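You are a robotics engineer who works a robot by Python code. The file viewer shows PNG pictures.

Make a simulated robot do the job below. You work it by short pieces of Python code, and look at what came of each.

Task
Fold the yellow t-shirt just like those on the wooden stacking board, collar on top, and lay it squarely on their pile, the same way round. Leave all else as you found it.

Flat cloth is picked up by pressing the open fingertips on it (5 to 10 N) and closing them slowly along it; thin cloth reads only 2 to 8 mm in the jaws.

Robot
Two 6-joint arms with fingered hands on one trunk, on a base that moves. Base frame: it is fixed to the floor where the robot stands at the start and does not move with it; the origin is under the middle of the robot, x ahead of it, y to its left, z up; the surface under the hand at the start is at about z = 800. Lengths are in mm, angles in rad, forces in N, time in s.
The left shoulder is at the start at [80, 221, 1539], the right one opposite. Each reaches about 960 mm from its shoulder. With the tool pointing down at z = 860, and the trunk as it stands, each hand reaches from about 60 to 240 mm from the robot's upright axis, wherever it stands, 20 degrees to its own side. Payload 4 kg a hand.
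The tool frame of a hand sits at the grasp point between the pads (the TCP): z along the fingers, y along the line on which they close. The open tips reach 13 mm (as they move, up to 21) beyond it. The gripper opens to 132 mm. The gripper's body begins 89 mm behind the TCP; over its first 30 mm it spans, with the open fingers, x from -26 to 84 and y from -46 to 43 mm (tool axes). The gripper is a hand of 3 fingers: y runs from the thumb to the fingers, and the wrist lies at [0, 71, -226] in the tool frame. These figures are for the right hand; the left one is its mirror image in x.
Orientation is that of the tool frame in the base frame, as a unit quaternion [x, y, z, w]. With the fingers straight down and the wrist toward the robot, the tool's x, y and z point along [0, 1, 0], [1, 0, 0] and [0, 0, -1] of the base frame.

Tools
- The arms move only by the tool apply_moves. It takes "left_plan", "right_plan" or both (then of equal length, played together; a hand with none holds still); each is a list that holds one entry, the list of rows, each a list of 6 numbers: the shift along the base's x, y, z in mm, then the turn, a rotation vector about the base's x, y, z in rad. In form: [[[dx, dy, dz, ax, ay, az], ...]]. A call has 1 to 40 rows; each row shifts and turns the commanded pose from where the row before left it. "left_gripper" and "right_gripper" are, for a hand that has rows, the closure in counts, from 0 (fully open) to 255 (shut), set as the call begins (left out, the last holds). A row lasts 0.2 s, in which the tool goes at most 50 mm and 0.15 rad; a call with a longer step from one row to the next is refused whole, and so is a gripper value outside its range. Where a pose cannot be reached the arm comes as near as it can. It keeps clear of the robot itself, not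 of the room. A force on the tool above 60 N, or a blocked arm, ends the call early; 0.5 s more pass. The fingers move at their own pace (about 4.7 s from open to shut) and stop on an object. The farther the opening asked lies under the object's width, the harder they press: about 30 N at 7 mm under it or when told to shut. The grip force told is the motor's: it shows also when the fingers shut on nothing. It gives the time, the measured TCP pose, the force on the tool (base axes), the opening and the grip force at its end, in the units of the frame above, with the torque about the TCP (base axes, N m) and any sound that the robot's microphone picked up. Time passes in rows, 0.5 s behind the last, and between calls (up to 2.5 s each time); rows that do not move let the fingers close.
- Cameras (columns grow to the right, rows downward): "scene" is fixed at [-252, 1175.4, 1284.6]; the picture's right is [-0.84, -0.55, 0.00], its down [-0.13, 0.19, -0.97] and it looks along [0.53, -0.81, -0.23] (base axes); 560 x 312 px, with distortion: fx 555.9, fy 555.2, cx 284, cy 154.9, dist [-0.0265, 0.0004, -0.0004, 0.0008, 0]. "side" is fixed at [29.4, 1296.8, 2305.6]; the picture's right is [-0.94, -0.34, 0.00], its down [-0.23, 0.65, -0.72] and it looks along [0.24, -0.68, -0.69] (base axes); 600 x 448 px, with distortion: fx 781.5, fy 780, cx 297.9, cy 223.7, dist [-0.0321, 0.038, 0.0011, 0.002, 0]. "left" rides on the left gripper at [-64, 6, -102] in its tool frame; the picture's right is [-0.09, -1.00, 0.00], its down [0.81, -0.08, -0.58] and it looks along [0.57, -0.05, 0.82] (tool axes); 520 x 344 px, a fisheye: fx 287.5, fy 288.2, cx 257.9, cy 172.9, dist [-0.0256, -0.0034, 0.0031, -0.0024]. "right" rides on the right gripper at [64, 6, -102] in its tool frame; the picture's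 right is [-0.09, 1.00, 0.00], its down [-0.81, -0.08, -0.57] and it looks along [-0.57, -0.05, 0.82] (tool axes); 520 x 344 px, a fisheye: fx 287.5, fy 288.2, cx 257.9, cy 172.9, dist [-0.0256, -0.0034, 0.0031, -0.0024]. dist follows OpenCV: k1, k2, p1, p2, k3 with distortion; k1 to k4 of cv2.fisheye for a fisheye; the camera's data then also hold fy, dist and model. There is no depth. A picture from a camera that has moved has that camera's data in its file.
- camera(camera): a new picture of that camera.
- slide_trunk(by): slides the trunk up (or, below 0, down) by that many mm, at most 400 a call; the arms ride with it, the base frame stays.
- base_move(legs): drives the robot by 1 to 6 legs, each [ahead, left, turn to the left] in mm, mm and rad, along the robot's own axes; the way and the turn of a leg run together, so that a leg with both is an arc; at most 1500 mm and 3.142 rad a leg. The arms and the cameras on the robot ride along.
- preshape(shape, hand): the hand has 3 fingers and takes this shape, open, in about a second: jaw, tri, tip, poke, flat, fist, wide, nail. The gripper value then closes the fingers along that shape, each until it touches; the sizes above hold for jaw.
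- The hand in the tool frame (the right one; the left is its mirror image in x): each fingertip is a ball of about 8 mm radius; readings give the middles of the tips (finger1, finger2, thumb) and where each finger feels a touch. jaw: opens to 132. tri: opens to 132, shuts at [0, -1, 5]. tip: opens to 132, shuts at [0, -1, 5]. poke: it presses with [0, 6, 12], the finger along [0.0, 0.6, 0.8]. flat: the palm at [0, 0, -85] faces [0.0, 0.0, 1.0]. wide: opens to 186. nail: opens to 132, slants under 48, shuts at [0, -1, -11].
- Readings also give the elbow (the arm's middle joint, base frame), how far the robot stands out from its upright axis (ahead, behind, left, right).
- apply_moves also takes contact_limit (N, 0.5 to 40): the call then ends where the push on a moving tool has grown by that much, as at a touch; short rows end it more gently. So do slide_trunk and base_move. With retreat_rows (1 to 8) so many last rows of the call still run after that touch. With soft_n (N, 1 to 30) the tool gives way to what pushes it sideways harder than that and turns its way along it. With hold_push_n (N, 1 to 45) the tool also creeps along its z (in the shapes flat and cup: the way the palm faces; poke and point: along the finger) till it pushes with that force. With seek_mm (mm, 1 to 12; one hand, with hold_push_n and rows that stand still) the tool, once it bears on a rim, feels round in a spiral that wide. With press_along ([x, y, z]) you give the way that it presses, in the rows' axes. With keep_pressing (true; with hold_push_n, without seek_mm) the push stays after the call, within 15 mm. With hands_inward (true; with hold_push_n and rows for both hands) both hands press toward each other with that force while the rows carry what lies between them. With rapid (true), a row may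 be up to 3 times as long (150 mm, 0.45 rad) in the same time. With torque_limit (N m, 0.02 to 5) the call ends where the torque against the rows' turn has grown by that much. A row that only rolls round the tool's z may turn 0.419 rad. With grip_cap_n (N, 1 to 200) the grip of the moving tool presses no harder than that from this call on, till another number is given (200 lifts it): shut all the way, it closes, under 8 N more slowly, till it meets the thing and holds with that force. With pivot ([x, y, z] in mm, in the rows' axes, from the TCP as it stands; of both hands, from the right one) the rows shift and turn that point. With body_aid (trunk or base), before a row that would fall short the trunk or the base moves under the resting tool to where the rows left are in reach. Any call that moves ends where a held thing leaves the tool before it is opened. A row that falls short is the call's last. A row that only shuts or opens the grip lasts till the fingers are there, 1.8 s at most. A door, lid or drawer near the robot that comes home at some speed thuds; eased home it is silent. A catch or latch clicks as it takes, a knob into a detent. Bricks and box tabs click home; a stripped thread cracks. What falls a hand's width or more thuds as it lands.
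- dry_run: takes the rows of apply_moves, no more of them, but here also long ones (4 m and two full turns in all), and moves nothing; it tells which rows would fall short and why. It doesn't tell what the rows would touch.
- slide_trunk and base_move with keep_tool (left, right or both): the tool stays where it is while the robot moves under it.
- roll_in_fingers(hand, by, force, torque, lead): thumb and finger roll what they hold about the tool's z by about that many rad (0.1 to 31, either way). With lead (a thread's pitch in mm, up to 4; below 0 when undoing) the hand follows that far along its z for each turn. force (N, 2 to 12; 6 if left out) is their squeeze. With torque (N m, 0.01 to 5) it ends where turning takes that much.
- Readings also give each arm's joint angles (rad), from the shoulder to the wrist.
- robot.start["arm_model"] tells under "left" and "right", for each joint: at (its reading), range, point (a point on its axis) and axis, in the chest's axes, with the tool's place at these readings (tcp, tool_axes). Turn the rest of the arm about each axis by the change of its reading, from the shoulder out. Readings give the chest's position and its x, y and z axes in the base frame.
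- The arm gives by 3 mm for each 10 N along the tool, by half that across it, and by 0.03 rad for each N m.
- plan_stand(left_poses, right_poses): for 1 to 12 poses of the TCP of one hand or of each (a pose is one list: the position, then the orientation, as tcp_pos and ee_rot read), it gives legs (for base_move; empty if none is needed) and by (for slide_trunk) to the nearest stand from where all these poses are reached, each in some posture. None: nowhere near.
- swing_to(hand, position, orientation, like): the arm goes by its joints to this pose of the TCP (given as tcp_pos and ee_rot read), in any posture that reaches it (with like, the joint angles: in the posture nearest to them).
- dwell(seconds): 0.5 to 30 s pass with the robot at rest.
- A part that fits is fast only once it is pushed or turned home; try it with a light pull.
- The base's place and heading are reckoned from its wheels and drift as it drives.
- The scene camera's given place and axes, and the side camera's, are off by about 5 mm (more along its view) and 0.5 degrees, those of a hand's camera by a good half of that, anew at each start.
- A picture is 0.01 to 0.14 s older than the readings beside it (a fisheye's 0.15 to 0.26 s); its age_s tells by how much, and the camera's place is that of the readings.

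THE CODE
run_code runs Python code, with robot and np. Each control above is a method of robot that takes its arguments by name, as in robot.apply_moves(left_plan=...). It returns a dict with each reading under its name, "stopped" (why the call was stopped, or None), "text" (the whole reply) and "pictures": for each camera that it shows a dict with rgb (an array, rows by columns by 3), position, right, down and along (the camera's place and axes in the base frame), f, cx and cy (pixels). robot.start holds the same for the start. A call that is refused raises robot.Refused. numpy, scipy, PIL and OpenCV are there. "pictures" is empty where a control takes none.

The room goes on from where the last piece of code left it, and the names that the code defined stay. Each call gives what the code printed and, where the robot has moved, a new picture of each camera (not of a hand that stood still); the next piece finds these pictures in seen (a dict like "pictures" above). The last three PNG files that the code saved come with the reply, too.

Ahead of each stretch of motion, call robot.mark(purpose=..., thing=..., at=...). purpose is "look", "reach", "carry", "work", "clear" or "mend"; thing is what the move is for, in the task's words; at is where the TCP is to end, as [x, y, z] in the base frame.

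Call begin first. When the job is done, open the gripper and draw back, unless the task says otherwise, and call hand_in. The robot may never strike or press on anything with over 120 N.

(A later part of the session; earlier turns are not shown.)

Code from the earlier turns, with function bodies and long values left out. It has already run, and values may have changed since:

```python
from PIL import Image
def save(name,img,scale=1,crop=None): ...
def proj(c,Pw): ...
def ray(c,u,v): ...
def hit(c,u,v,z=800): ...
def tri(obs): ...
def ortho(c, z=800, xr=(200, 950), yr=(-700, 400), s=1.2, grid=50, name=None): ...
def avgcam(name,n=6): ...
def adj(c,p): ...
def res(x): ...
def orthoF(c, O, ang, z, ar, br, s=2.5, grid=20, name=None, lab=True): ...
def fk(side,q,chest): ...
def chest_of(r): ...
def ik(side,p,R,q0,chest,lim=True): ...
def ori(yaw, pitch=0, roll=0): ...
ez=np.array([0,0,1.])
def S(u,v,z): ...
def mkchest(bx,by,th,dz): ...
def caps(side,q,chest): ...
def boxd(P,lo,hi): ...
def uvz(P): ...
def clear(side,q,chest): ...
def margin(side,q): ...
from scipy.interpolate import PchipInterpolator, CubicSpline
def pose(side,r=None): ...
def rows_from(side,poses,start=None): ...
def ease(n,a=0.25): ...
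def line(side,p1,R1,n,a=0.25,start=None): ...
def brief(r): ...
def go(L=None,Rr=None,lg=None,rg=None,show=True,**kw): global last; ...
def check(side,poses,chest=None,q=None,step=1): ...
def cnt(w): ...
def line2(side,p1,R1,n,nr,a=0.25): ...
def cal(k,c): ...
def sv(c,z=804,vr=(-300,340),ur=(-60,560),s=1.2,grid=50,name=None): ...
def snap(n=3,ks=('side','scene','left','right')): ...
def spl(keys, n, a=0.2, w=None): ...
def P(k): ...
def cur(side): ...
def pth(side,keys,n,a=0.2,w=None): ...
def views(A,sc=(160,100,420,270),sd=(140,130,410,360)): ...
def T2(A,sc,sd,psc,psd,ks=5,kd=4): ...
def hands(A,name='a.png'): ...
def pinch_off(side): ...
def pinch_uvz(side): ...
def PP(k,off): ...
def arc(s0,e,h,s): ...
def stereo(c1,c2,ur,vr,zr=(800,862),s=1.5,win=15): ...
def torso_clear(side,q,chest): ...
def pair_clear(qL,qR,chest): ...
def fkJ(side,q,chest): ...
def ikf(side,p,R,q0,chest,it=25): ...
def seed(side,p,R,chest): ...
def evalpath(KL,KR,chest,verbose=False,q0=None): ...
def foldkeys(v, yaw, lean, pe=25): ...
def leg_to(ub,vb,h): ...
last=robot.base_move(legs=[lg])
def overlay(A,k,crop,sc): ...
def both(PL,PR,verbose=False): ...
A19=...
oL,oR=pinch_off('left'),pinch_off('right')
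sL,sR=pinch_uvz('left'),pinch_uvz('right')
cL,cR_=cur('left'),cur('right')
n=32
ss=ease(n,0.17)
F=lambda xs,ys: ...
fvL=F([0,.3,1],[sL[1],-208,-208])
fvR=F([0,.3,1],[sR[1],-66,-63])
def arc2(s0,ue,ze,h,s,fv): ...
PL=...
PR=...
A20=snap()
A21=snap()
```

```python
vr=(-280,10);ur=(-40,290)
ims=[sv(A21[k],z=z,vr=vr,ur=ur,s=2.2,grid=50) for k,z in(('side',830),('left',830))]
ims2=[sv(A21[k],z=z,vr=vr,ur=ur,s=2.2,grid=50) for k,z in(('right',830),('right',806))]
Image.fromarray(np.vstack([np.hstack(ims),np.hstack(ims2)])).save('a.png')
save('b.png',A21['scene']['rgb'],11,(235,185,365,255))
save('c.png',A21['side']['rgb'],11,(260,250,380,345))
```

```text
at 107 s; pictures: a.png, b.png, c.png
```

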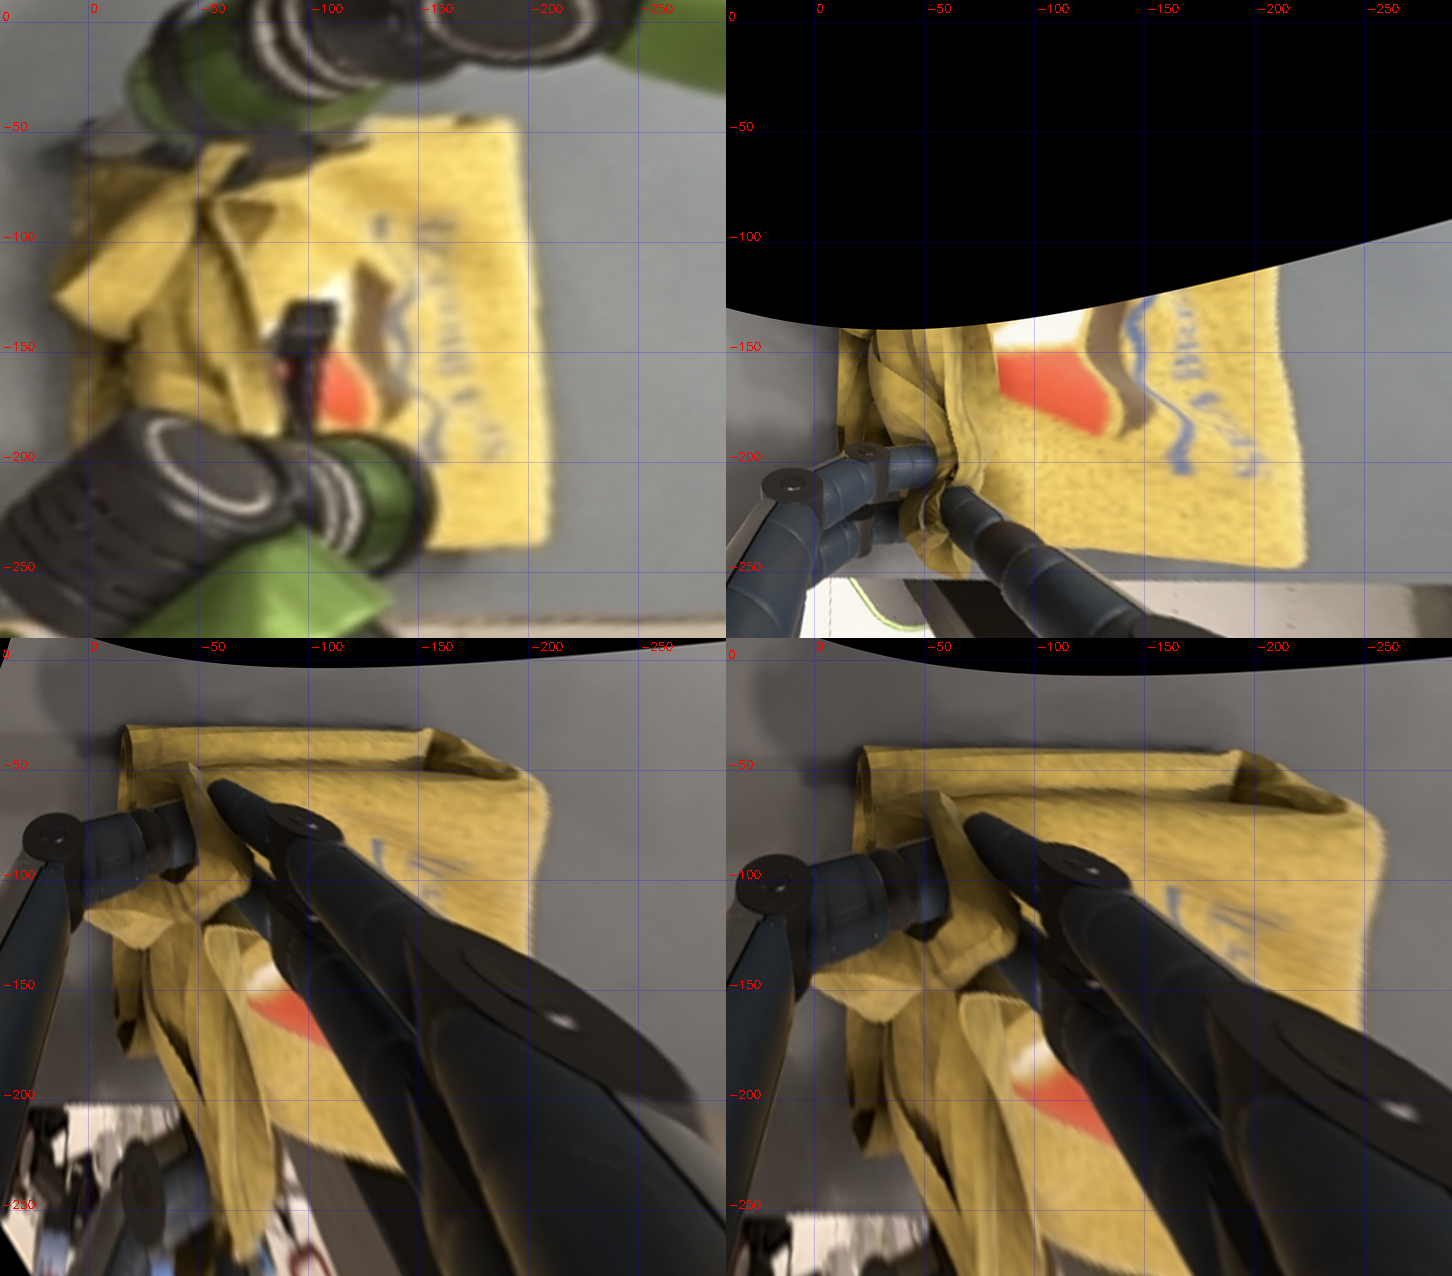

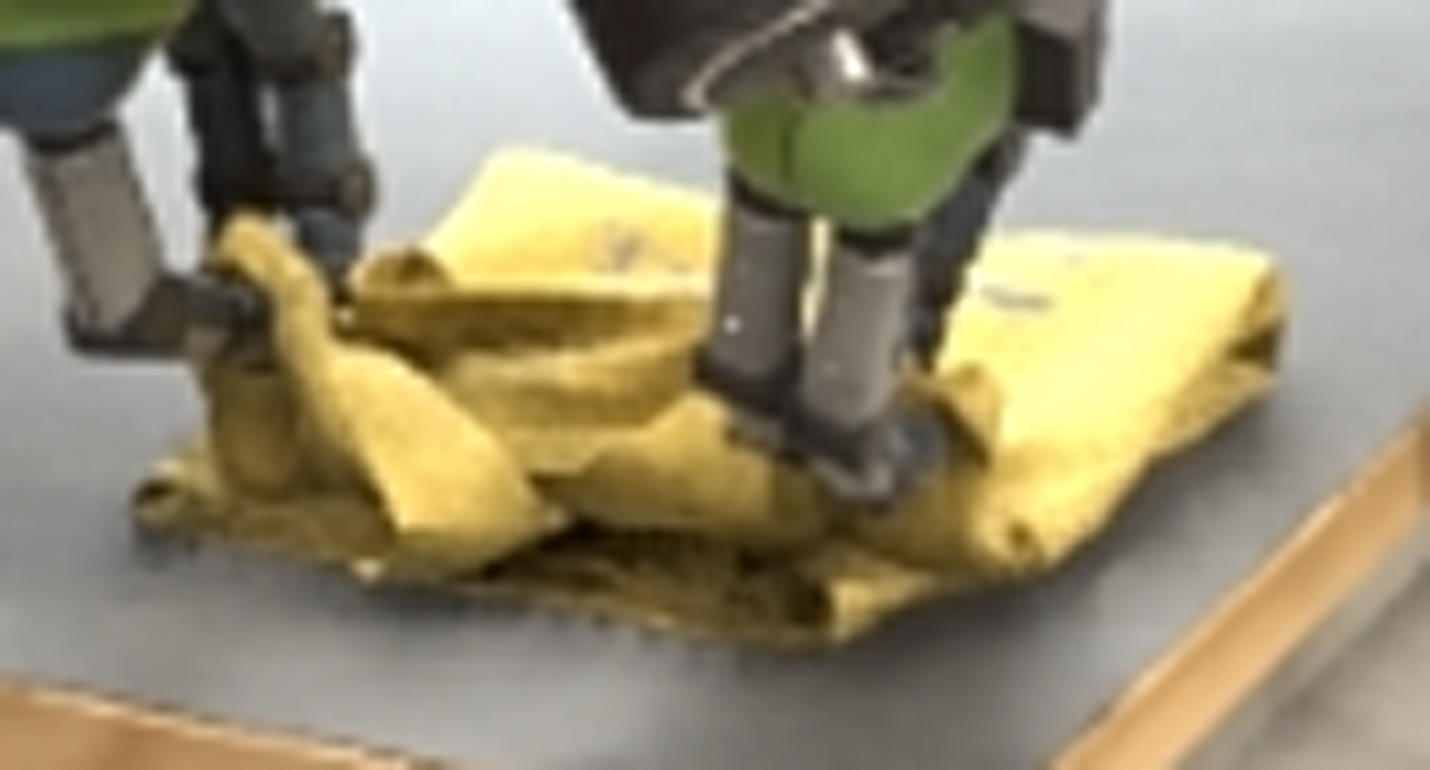

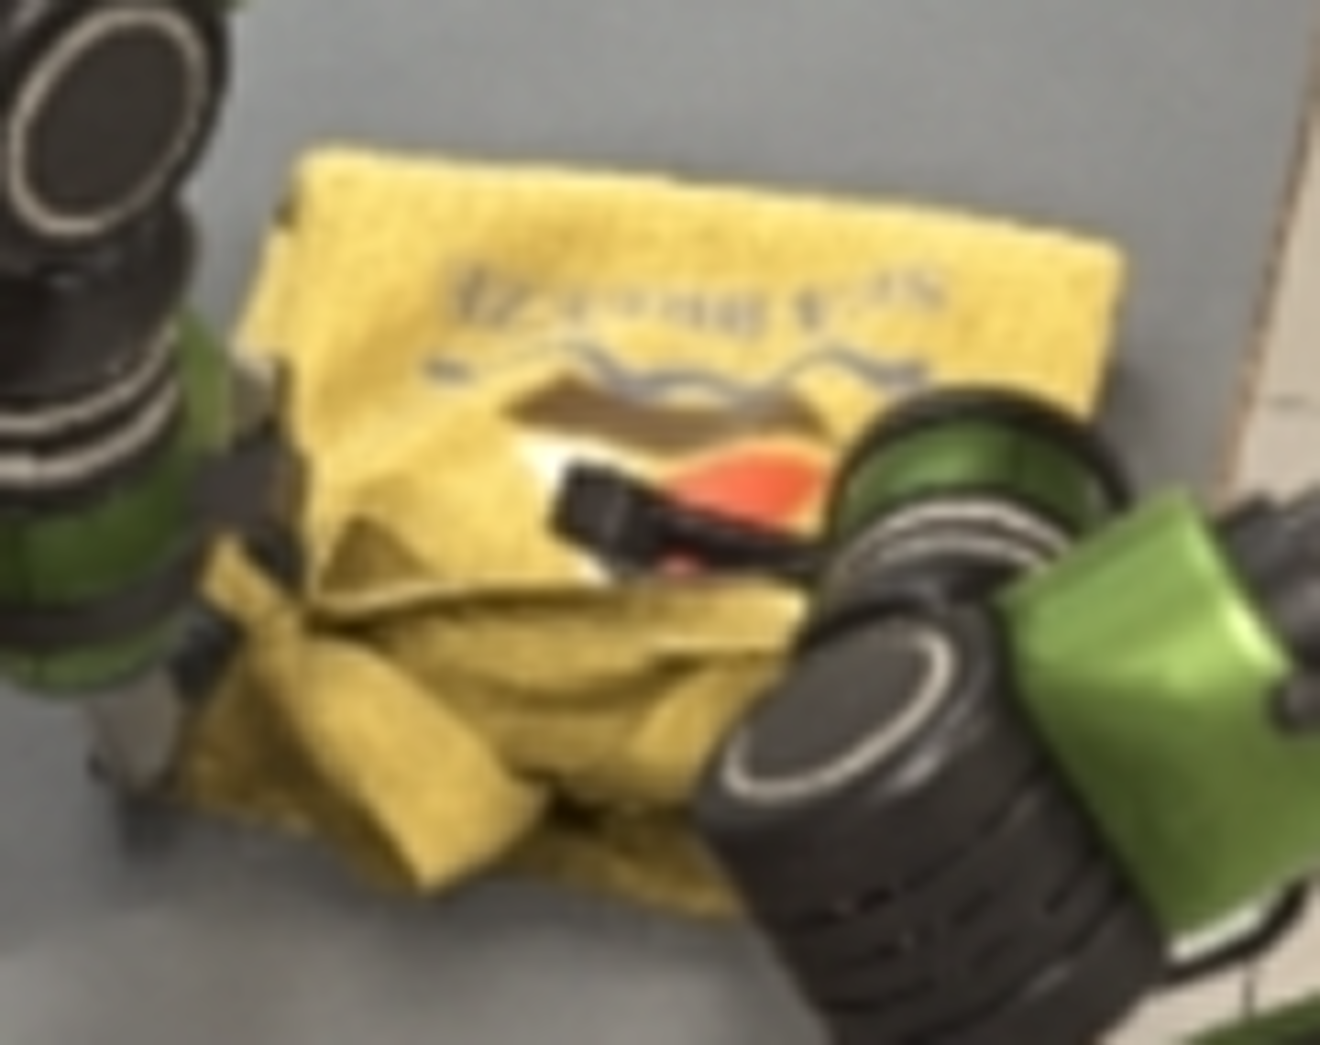

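```python
oL,oR=pinch_off('left'),pinch_off('right');sL,sR=pinch_uvz('left'),pinch_uvz('right')
cL,cR_=cur('left'),cur('right');print(sL,sR)
robot.mark(purpose='mend',thing='yellow t-shirt: raise the slack collar half to lay it again',at=[float(x) for x in S(290,-63,1005)])
KLu=[np.r_[sL,cL[3:]],(90,-208,915,90,-26,-14),(190,-208,990,90,-20,-14),(290,-208,1003,90,-16,-14)]
KRu=[np.r_[sR,cR_[3:]],(92,-63,915,-90,30,-7),(192,-63,990,-88,24,-7),(292,-63,1003,-86,18,-7)]
w=[80,125,100]
PL=[PP(k,oL) for k in spl(KLu,16,0.2,w)];PR=[PP(k,oR) for k in spl(KRu,16,0.2,w)]
if both(PL,PR):
    r=go(PL,PR)
    A22=snap();hands(A22);views(A22,sc=(200,80,420,270),sd=(220,100,420,360))
```

```text
[  43.15047177 -208.51846859  848.33547271] [ 44.41035338 -63.29518657 847.04937782]
err,margin,pair,torso,room,sing [ 0.12  0.16 43.88 82.22 85.79  1.07]
max step 25.2 0.026
every row is in reach

t 111.6 stopped None base [84.6, -167.3, 0.715] trunk [-809.0, 31.0]
  left [ 370.5 -126.8 1007.6] uvz [ 296.  -209.6 1007.6] z [ 0.26 -0.26 -0.93] y [-0.02  0.96 -0.27] F [1.2, 0.4, 0.2] w 4.1 gf 30.0 q [-0.885, -0.194, 0.0, 1.925, 0.918, -1.307, 1.653]
  right [ 517.4 -112.8 1008.6] uvz [ 296.7  -62.1 1008.6] z [-0.06 -0.32 -0.95] y [ 0.2  -0.93  0.3 ] F [-1.1, 0.4, -0.8] w 0.7 gf 29.4 q [0.103, -0.19, 0.0, 2.054, 0.408, -1.777, 2.14]
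  | left joints allow a turn about the tool's z of: [1.047, -1.047]
  | right joints allow a turn about the tool's z of: [0.873, -0.349]
at 112 s; pictures: scene, right, left, side, a.png, b.png, c.png
```

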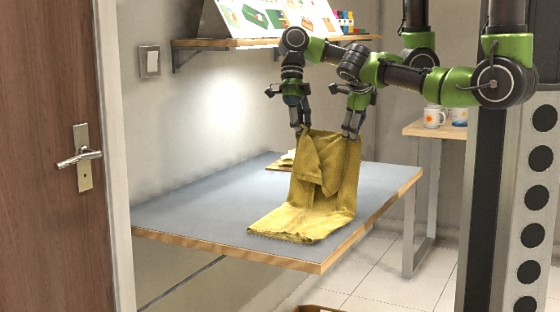

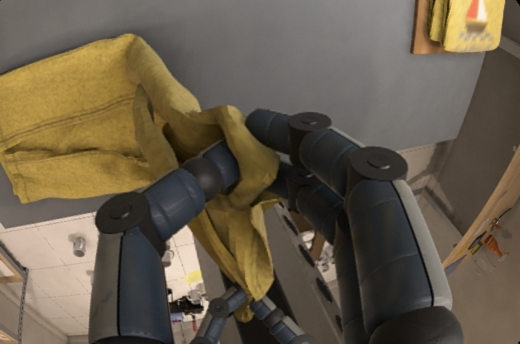

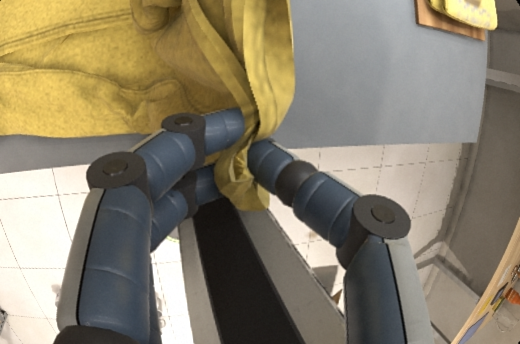

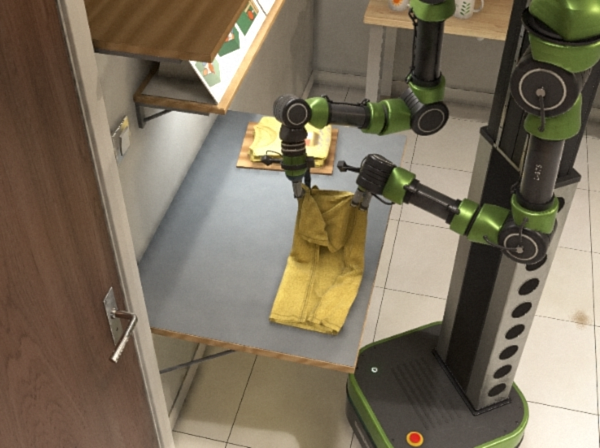

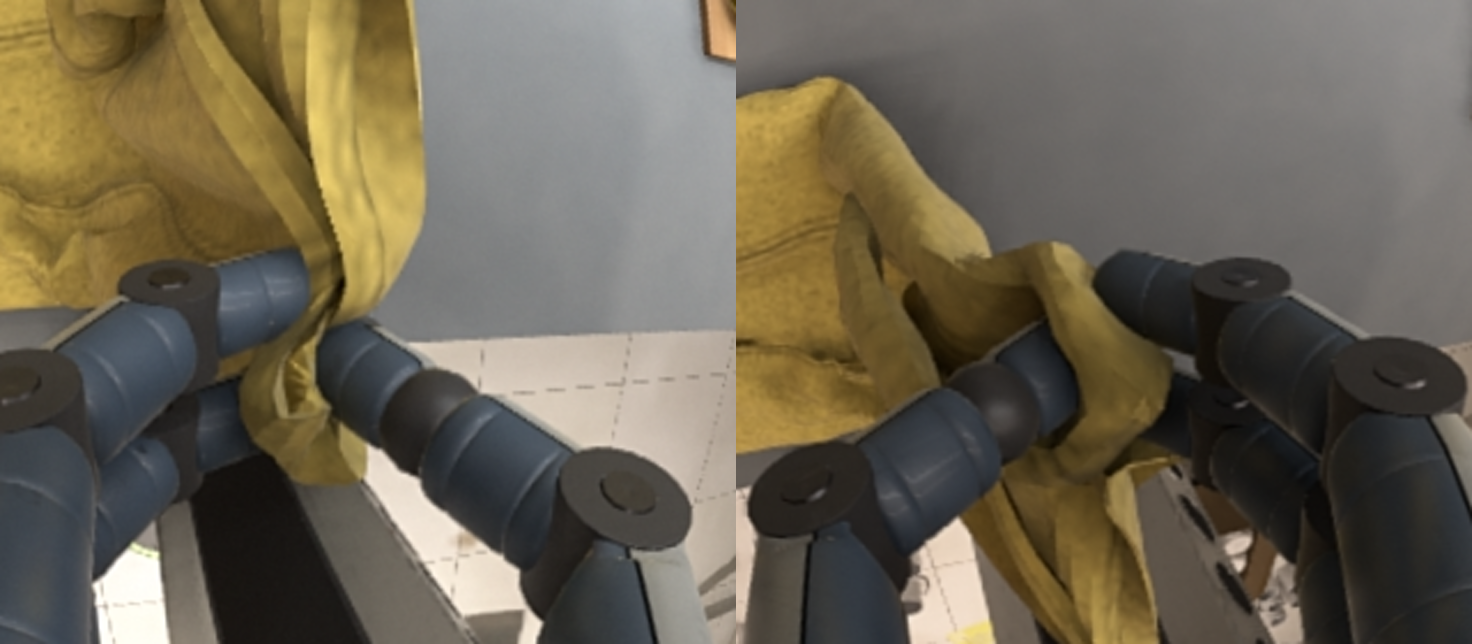

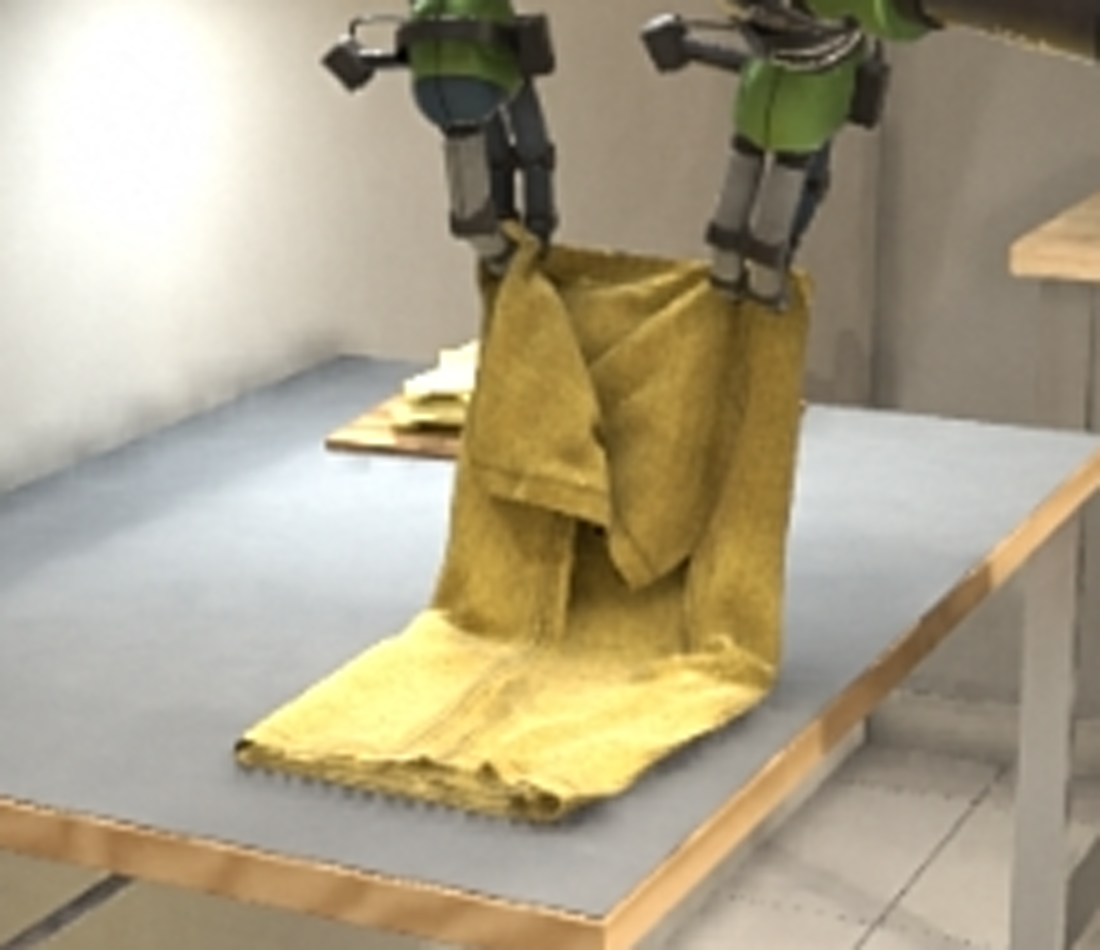

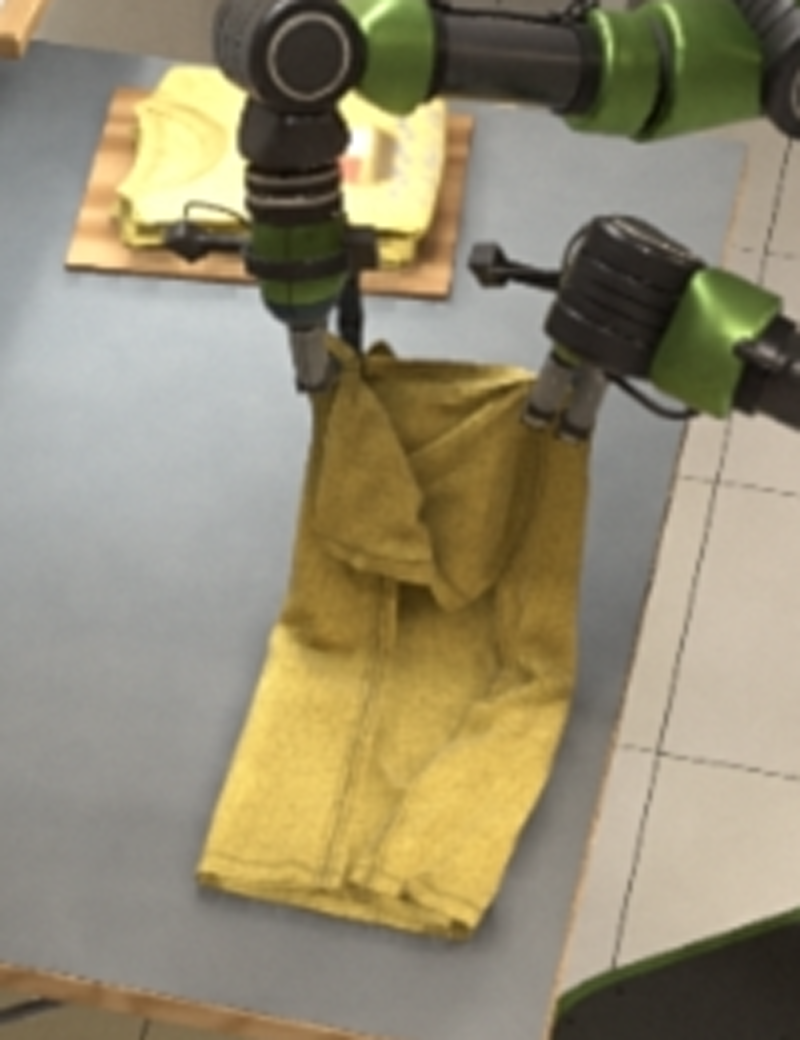

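```python
for nm,a,b in[('tip',(478,490),(316,548)),('S2',(608,527),(437,588)),('sl1',(635,587),(455,608)),('hem far',(238,748),(198,877)),('hem near',(560,815),(470,935)),('bend far',(432,612),(278,625)),('bend near',(777,680),(575,690))]:
    print(nm,*T2(A22,(200,80),(220,100),a,b))
sL,sR=pinch_uvz('left'),pinch_uvz('right');cL,cR_=cur('left'),cur('right')
robot.mark(purpose='work',thing='yellow t-shirt: lay the collar half on the hem half',at=[float(x) for x in S(45,-63,853)])
base_=[(262,-10,992,0.1),(200,-22,950,0.35),(140,-16,905,0.65),(88,-6,868,0.9),(48,0,848,1)]
KL=[np.r_[sL,cL[3:]]]+[(u-1,-208+dv,z,90,-16-19*f,-14) for u,dv,z,f in base_]
KR=[np.r_[sR,cR_[3:]]]+[(u,-63+dv,z,-86-4*f,18+24*f,-7) for u,dv,z,f in base_]
w=[35,75,75,65,48]
PL=[PP(k,oL) for k in spl(KL,22,0.18,w)];PR=[PP(k,oR) for k in spl(KR,22,0.18,w)]
ok=both(PL,PR)
```

```text
tip [239. -63. 887.] [array([-0.1,  0. ]), array([ 0.1, -0. ])]
S2 [ 229. -144.  880.] [array([ 0.2, -0. ]), array([-0.2,  0.1])]
sl1 [ 250. -152.  842.] [array([ 0.4, -0.1]), array([-0.4,  0.2])]
hem far [ 17. -43. 811.] [array([-0.,  0.]), array([0., 0.])]
hem near [  16. -214.  807.] [array([ 0.1, -0. ]), array([-0.1,  0.1])]
bend far [231. -39. 817.] [array([-0.,  0.]), array([0., 0.])]
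bend near [ 228. -239.  810.] [array([-0.2,  0.1]), array([ 0.2, -0. ])]
err,margin,pair,torso,room,sing [ 2.191e+01 -8.000e-02  4.144e+01  8.272e+01  8.683e+01  1.010e+00]
max step 17.2 0.029
right hand would fall short: row 20, 21 (row 20: the arm is stretched; short by 10.0 mm and 0.0 rad; the last pose is in reach with the trunk moved by -50.0 mm; with body_aid the robot looks for a place from which the rows are in reach)
at 112 s; pictures: scene, side
```

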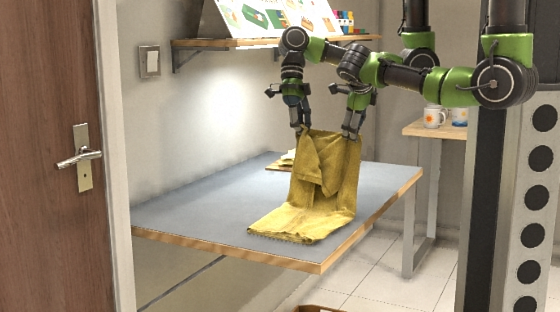

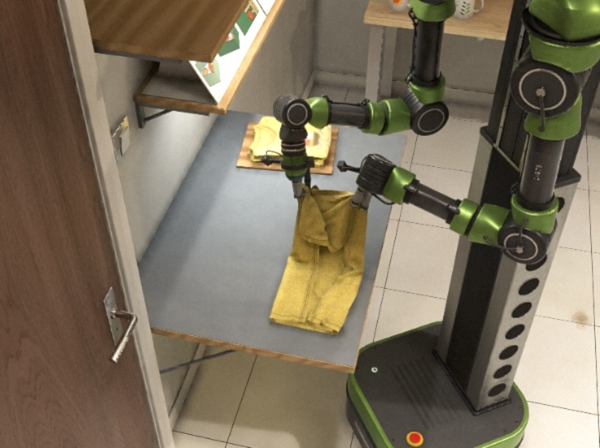

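```python
KR=[np.r_[sR,cR_[3:]]]+[(u,-63+dv,z,-86-4*f,18+13*min(1,f*1.5),-7) for u,dv,z,f in base_]
PR=[PP(k,oR) for k in spl(KR,22,0.18,w)]
if both(PL,PR):
    r=go(PL,PR)
    A23=snap();save('b.png',A23['scene']['rgb'],11,(235,185,365,255));save('c.png',A23['side']['rgb'],10,(260,240,380,345))
    vr=(-280,10);ur=(-40,290)
    ims=[sv(A23[k],z=z,vr=vr,ur=ur,s=2.2,grid=50) for k,z in(('side',830),('left',830))]
    ims2=[sv(A23[k],z=z,vr=vr,ur=ur,s=2.2,grid=50) for k,z in(('right',830),('right',806))]
    Image.fromarray(np.vstack([np.hstack(ims),np.hstack(ims2)])).save('a.png')
```

```text
err,margin,pair,torso,room,sing [ 0.3   0.11 41.65 82.68 86.82  1.08]
max step 17.2 0.029
every row is in reach

t 116.9 stopped None base [84.6, -167.3, 0.715] trunk [-809.0, 31.0]
  left [346.4 117.3 854.4] uvz [  50.8 -209.4  854.4] z [ 0.25 -0.55 -0.8 ] y [ 0.05  0.83 -0.55] F [0.9, 0.0, 1.2] w 3.8 gf 29.7 q [-0.005, 0.159, 0.0, 0.915, 1.059, -1.895, 0.665]
  right [492.1 133.5 854.4] uvz [ 49.1 -62.8 854.4] z [-0.05 -0.52 -0.85] y [ 0.15 -0.85  0.51] F [-1.6, 0.2, -0.3] w 0.7 gf 30.2 q [-0.421, 0.52, 0.0, 0.656, 0.206, -1.11, 2.529]
  | left joints allow a turn about the tool's z of: [0.524, -2.094]
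  | right joints allow a turn about the tool's z of: [0.349, -0.349]
at 118 s; pictures: scene, right, left, side, b.png, c.png, a.png
```

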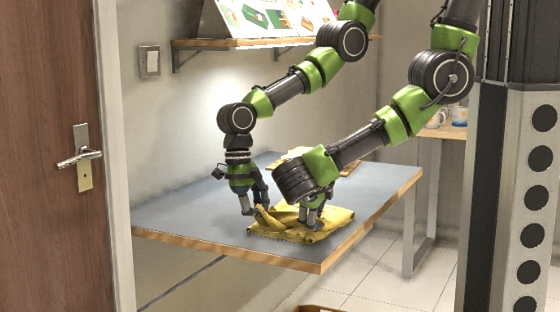

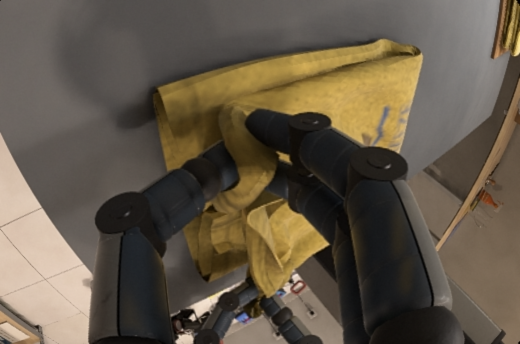

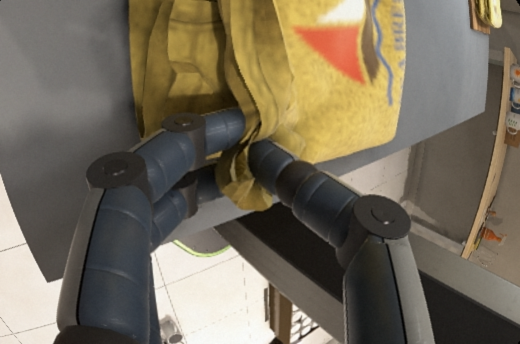

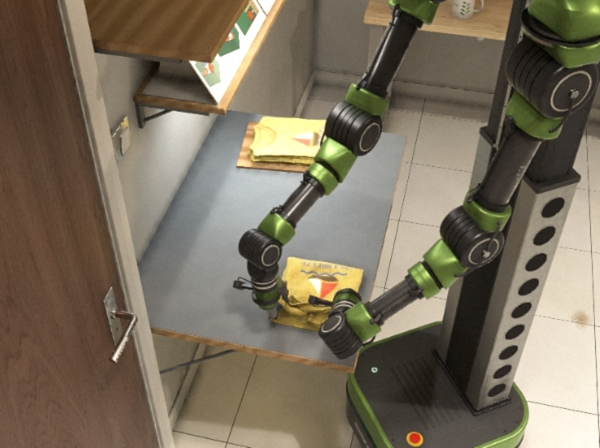

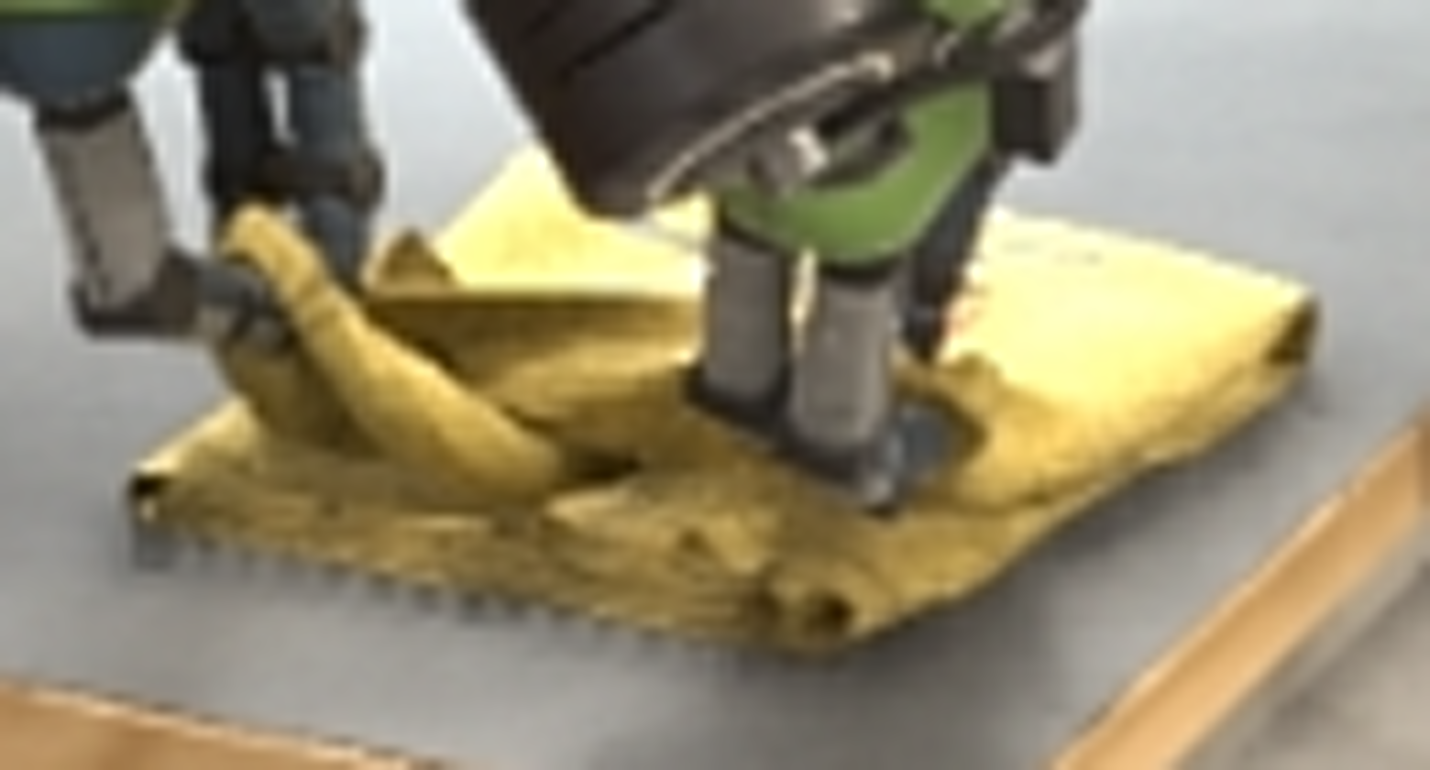

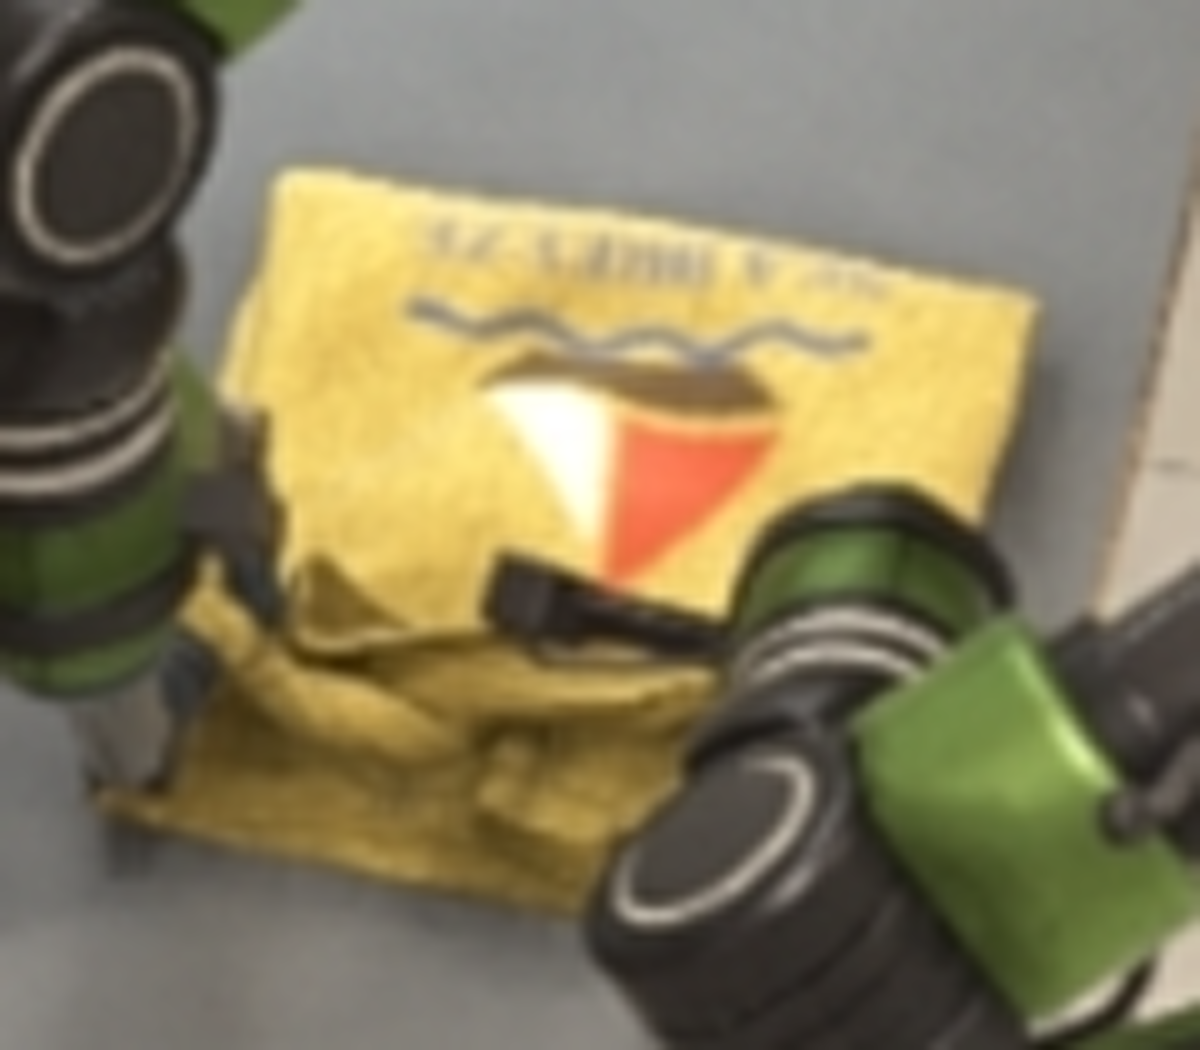

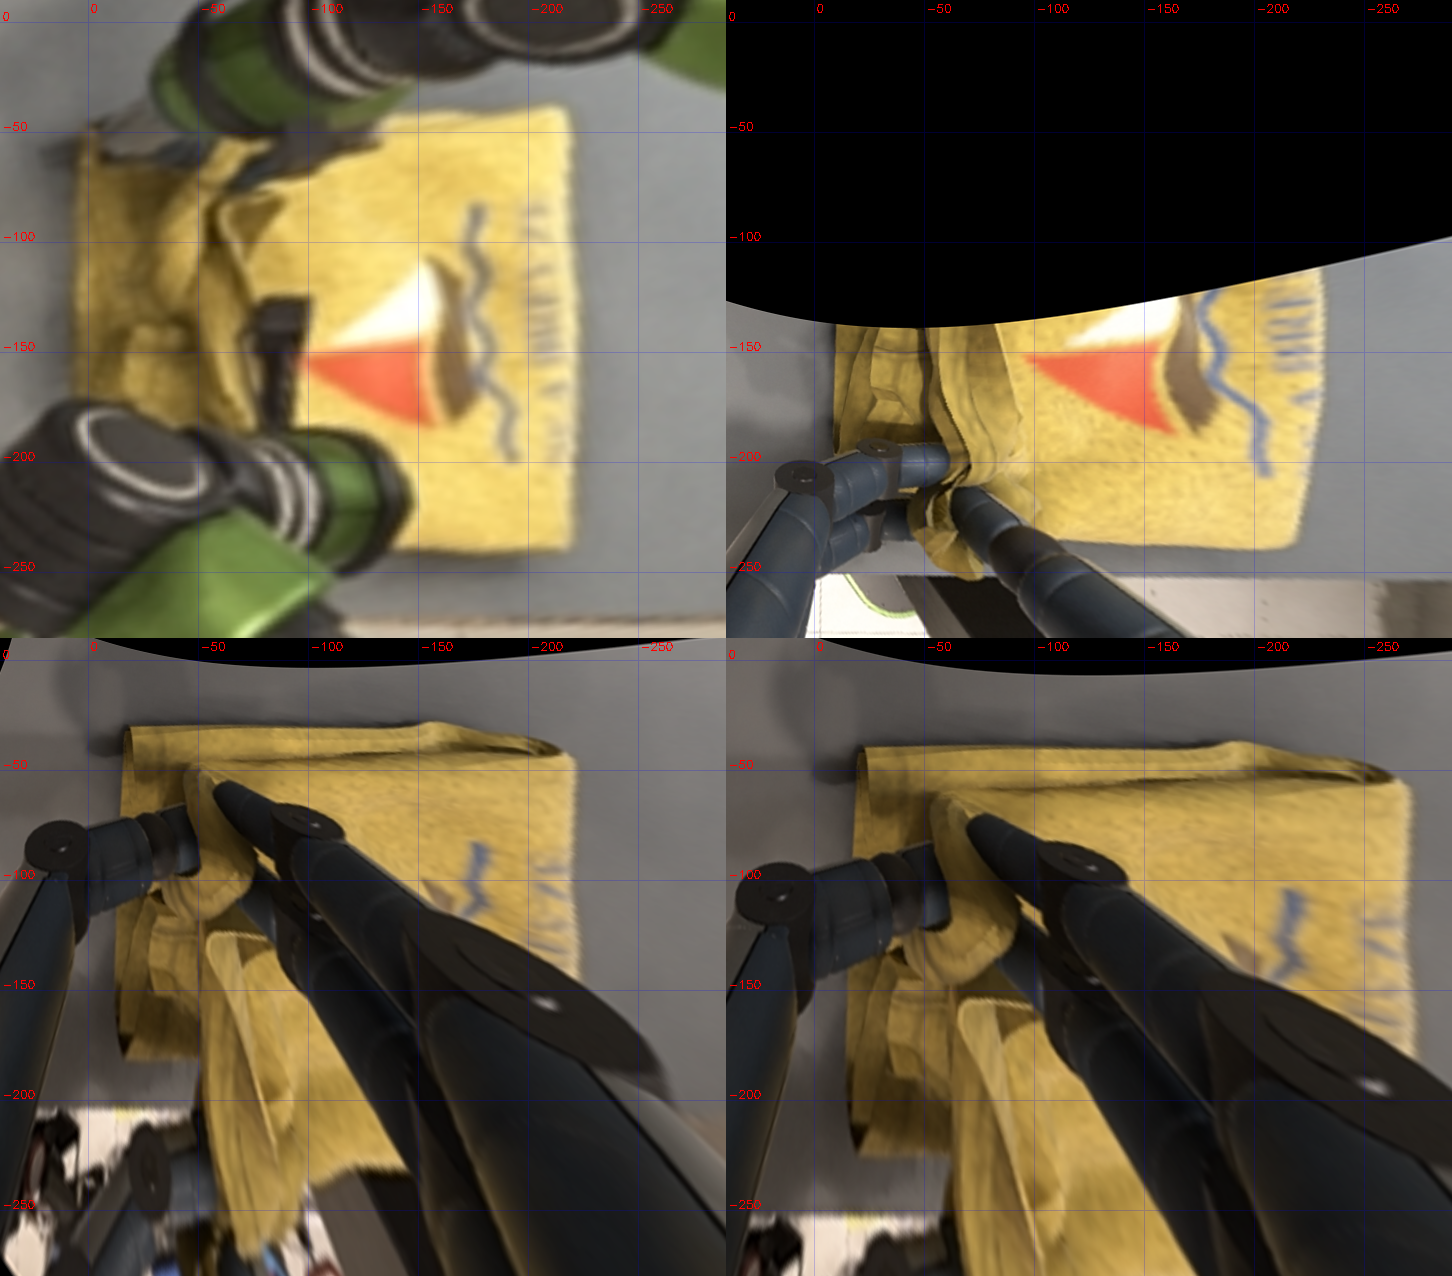

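```python
cp,cR=chest_of(last)
q0=(np.array(last['left_joint angles']),np.array(last['right_joint angles']))
for dz in(-14,-25,-35):
  for pl,rl,pr in[(-35,-14,33),(-32,-8,36),(-36,-2,40)]:
    a=PP((24,-210,838,90,pl,rl),oL);b=PP((24,-61,838,-90,pr,-5),oR)
    print(dz,pl,rl,pr,end=' ');evalpath([a],[b],(cp+ez*dz,cR),True,q0)
```

```text
-14 -35 -14 33 [ 9.3200e+00 -8.0000e-02  4.3790e+01  1.5465e+02  2.1428e+02  9.0000e-01] [ 0.04  0.21  0.    0.86  1.03 -1.93  0.63] [-0.46  0.76  0.    0.22  0.17 -0.9   2.54]
-14 -32 -8 36 [ 4.4980e+01 -8.0000e-02  4.5190e+01  1.5260e+02  2.1817e+02  8.9000e-01] [ 0.01  0.2   0.    0.91  1.   -1.91  0.77] [-0.47  0.8   0.    0.22  0.15 -0.89  2.56]
-14 -36 -2 40 [ 8.7950e+01 -8.0000e-02  5.7380e+01  1.6929e+02  2.2288e+02  8.8000e-01] [ 0.    0.31  0.    0.71  1.01 -1.93  0.8 ] [-0.48  0.84  0.    0.22  0.11 -0.88  2.59]
-25 -35 -14 33 [7.0000e-02 5.0000e-02 4.1860e+01 1.5053e+02 2.1692e+02 1.0400e+00] [ 0.04  0.18  0.    0.93  1.04 -1.96  0.68] [-0.46  0.66  0.    0.44  0.16 -1.04  2.57]
-25 -32 -8 36 [ 2.0290e+01 -8.0000e-02  3.6570e+01  1.4902e+02  2.1836e+02  9.4000e-01] [ 0.01  0.18  0.    0.98  1.02 -1.93  0.81] [-0.47  0.79  0.    0.22  0.14 -0.94  2.58]
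-25 -36 -2 40 [ 6.5830e+01 -8.0000e-02  4.5370e+01  1.6398e+02  2.2294e+02  9.3000e-01] [ 0.    0.27  0.    0.8   1.03 -1.96  0.86] [-0.48  0.83  0.    0.22  0.1  -0.93  2.6 ]
-35 -35 -14 33 [1.3000e-01 3.0000e-02 4.1840e+01 1.4729e+02 2.1970e+02 1.1200e+00] [ 0.04  0.16  0.    0.99  1.06 -1.98  0.71] [-0.46  0.61  0.    0.57  0.15 -1.12  2.59]
-35 -32 -8 36 [1.9000e-01 1.0000e-02 3.1420e+01 1.4617e+02 2.1928e+02 1.0300e+00] [ 0.01  0.16  0.    1.03  1.03 -1.95  0.85] [-0.47  0.74  0.    0.31  0.13 -1.03  2.59]
-35 -36 -2 40 [ 4.5470e+01 -8.0000e-02  3.5580e+01  1.6017e+02  2.2300e+02  9.7000e-01] [ 0.    0.25  0.    0.87  1.05 -1.98  0.9 ] [-0.48  0.83  0.    0.22  0.1  -0.97  2.61]
at 118 s; pictures: none, as the robot has not moved
```

```python
last=robot.slide_trunk(by=-28,keep_tool='both');brief(last)
oL,oR=pinch_off('left'),pinch_off('right');sL,sR=pinch_uvz('left'),pinch_uvz('right');cL,cR_=cur('left'),cur('right')
PL=[PP(k,oL) for k in spl([np.r_[sL,cL[3:]],(26,-211,839,90,-34,-14)],5,0.25)]
PR=[PP(k,oR) for k in spl([np.r_[sR,cR_[3:]],(25,-60,839,-90,33,-7)],5,0.25)]
if both(PL,PR):
    r=go(PL,PR)
    A24=snap();save('b.png',A24['scene']['rgb'],11,(235,185,365,255));save('c.png',A24['side']['rgb'],10,(260,240,380,345));hands(A24)
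```

```text
t 119.3 stopped None base [84.6, -167.3, 0.715] trunk [-781.0, 59.0]
  left [346.8 116.9 855.1] uvz [  51.2 -209.   855.1] z [ 0.25 -0.55 -0.8 ] y [ 0.05  0.83 -0.55] F [0.7, -0.4, 0.6] w 3.8 gf 29.5 q [-0.007, 0.103, 0.0, 1.086, 1.096, -1.948, 0.773]
  right [492.2 133.3 854.5] uvz [ 49.3 -62.7 854.5] z [-0.05 -0.52 -0.85] y [ 0.15 -0.85  0.51] F [-1.2, 0.2, -0.7] w 0.7 gf 30.1 q [-0.421, 0.459, 0.0, 0.848, 0.195, -1.237, 2.557]
err,margin,pair,torso,room,sing [1.2000e-01 5.0000e-02 4.1060e+01 1.3976e+02 2.1099e+02 1.0600e+00]
max step 6.5 0.009
every row is in reach

t 120.8 stopped None base [84.6, -167.3, 0.715] trunk [-781.0, 59.0]
  left [341.1 137.8 844.3] uvz [  29.8 -212.6  844.3] z [ 0.26 -0.54 -0.8 ] y [ 0.05  0.84 -0.55] F [2.3, -0.2, 0.7] w 3.8 gf 30.4 q [0.042, 0.143, 0.0, 1.005, 1.047, -1.958, 0.703]
  right [492.7 156.7 844.4] uvz [ 26.1 -59.9 844.4] z [-0.05 -0.56 -0.83] y [ 0.15 -0.83  0.54] F [-2.2, -0.3, 0.2] w 0.7 gf 29.6 q [-0.445, 0.648, 0.0, 0.478, 0.188, -1.087, 2.557]
  | left joints allow a turn about the tool's z of: [0.175, -2.094]
  | right joints allow a turn about the tool's z of: [0.349, -0.175]
at 123 s; pictures: scene, right, left, side, b.png, c.png, a.png
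```

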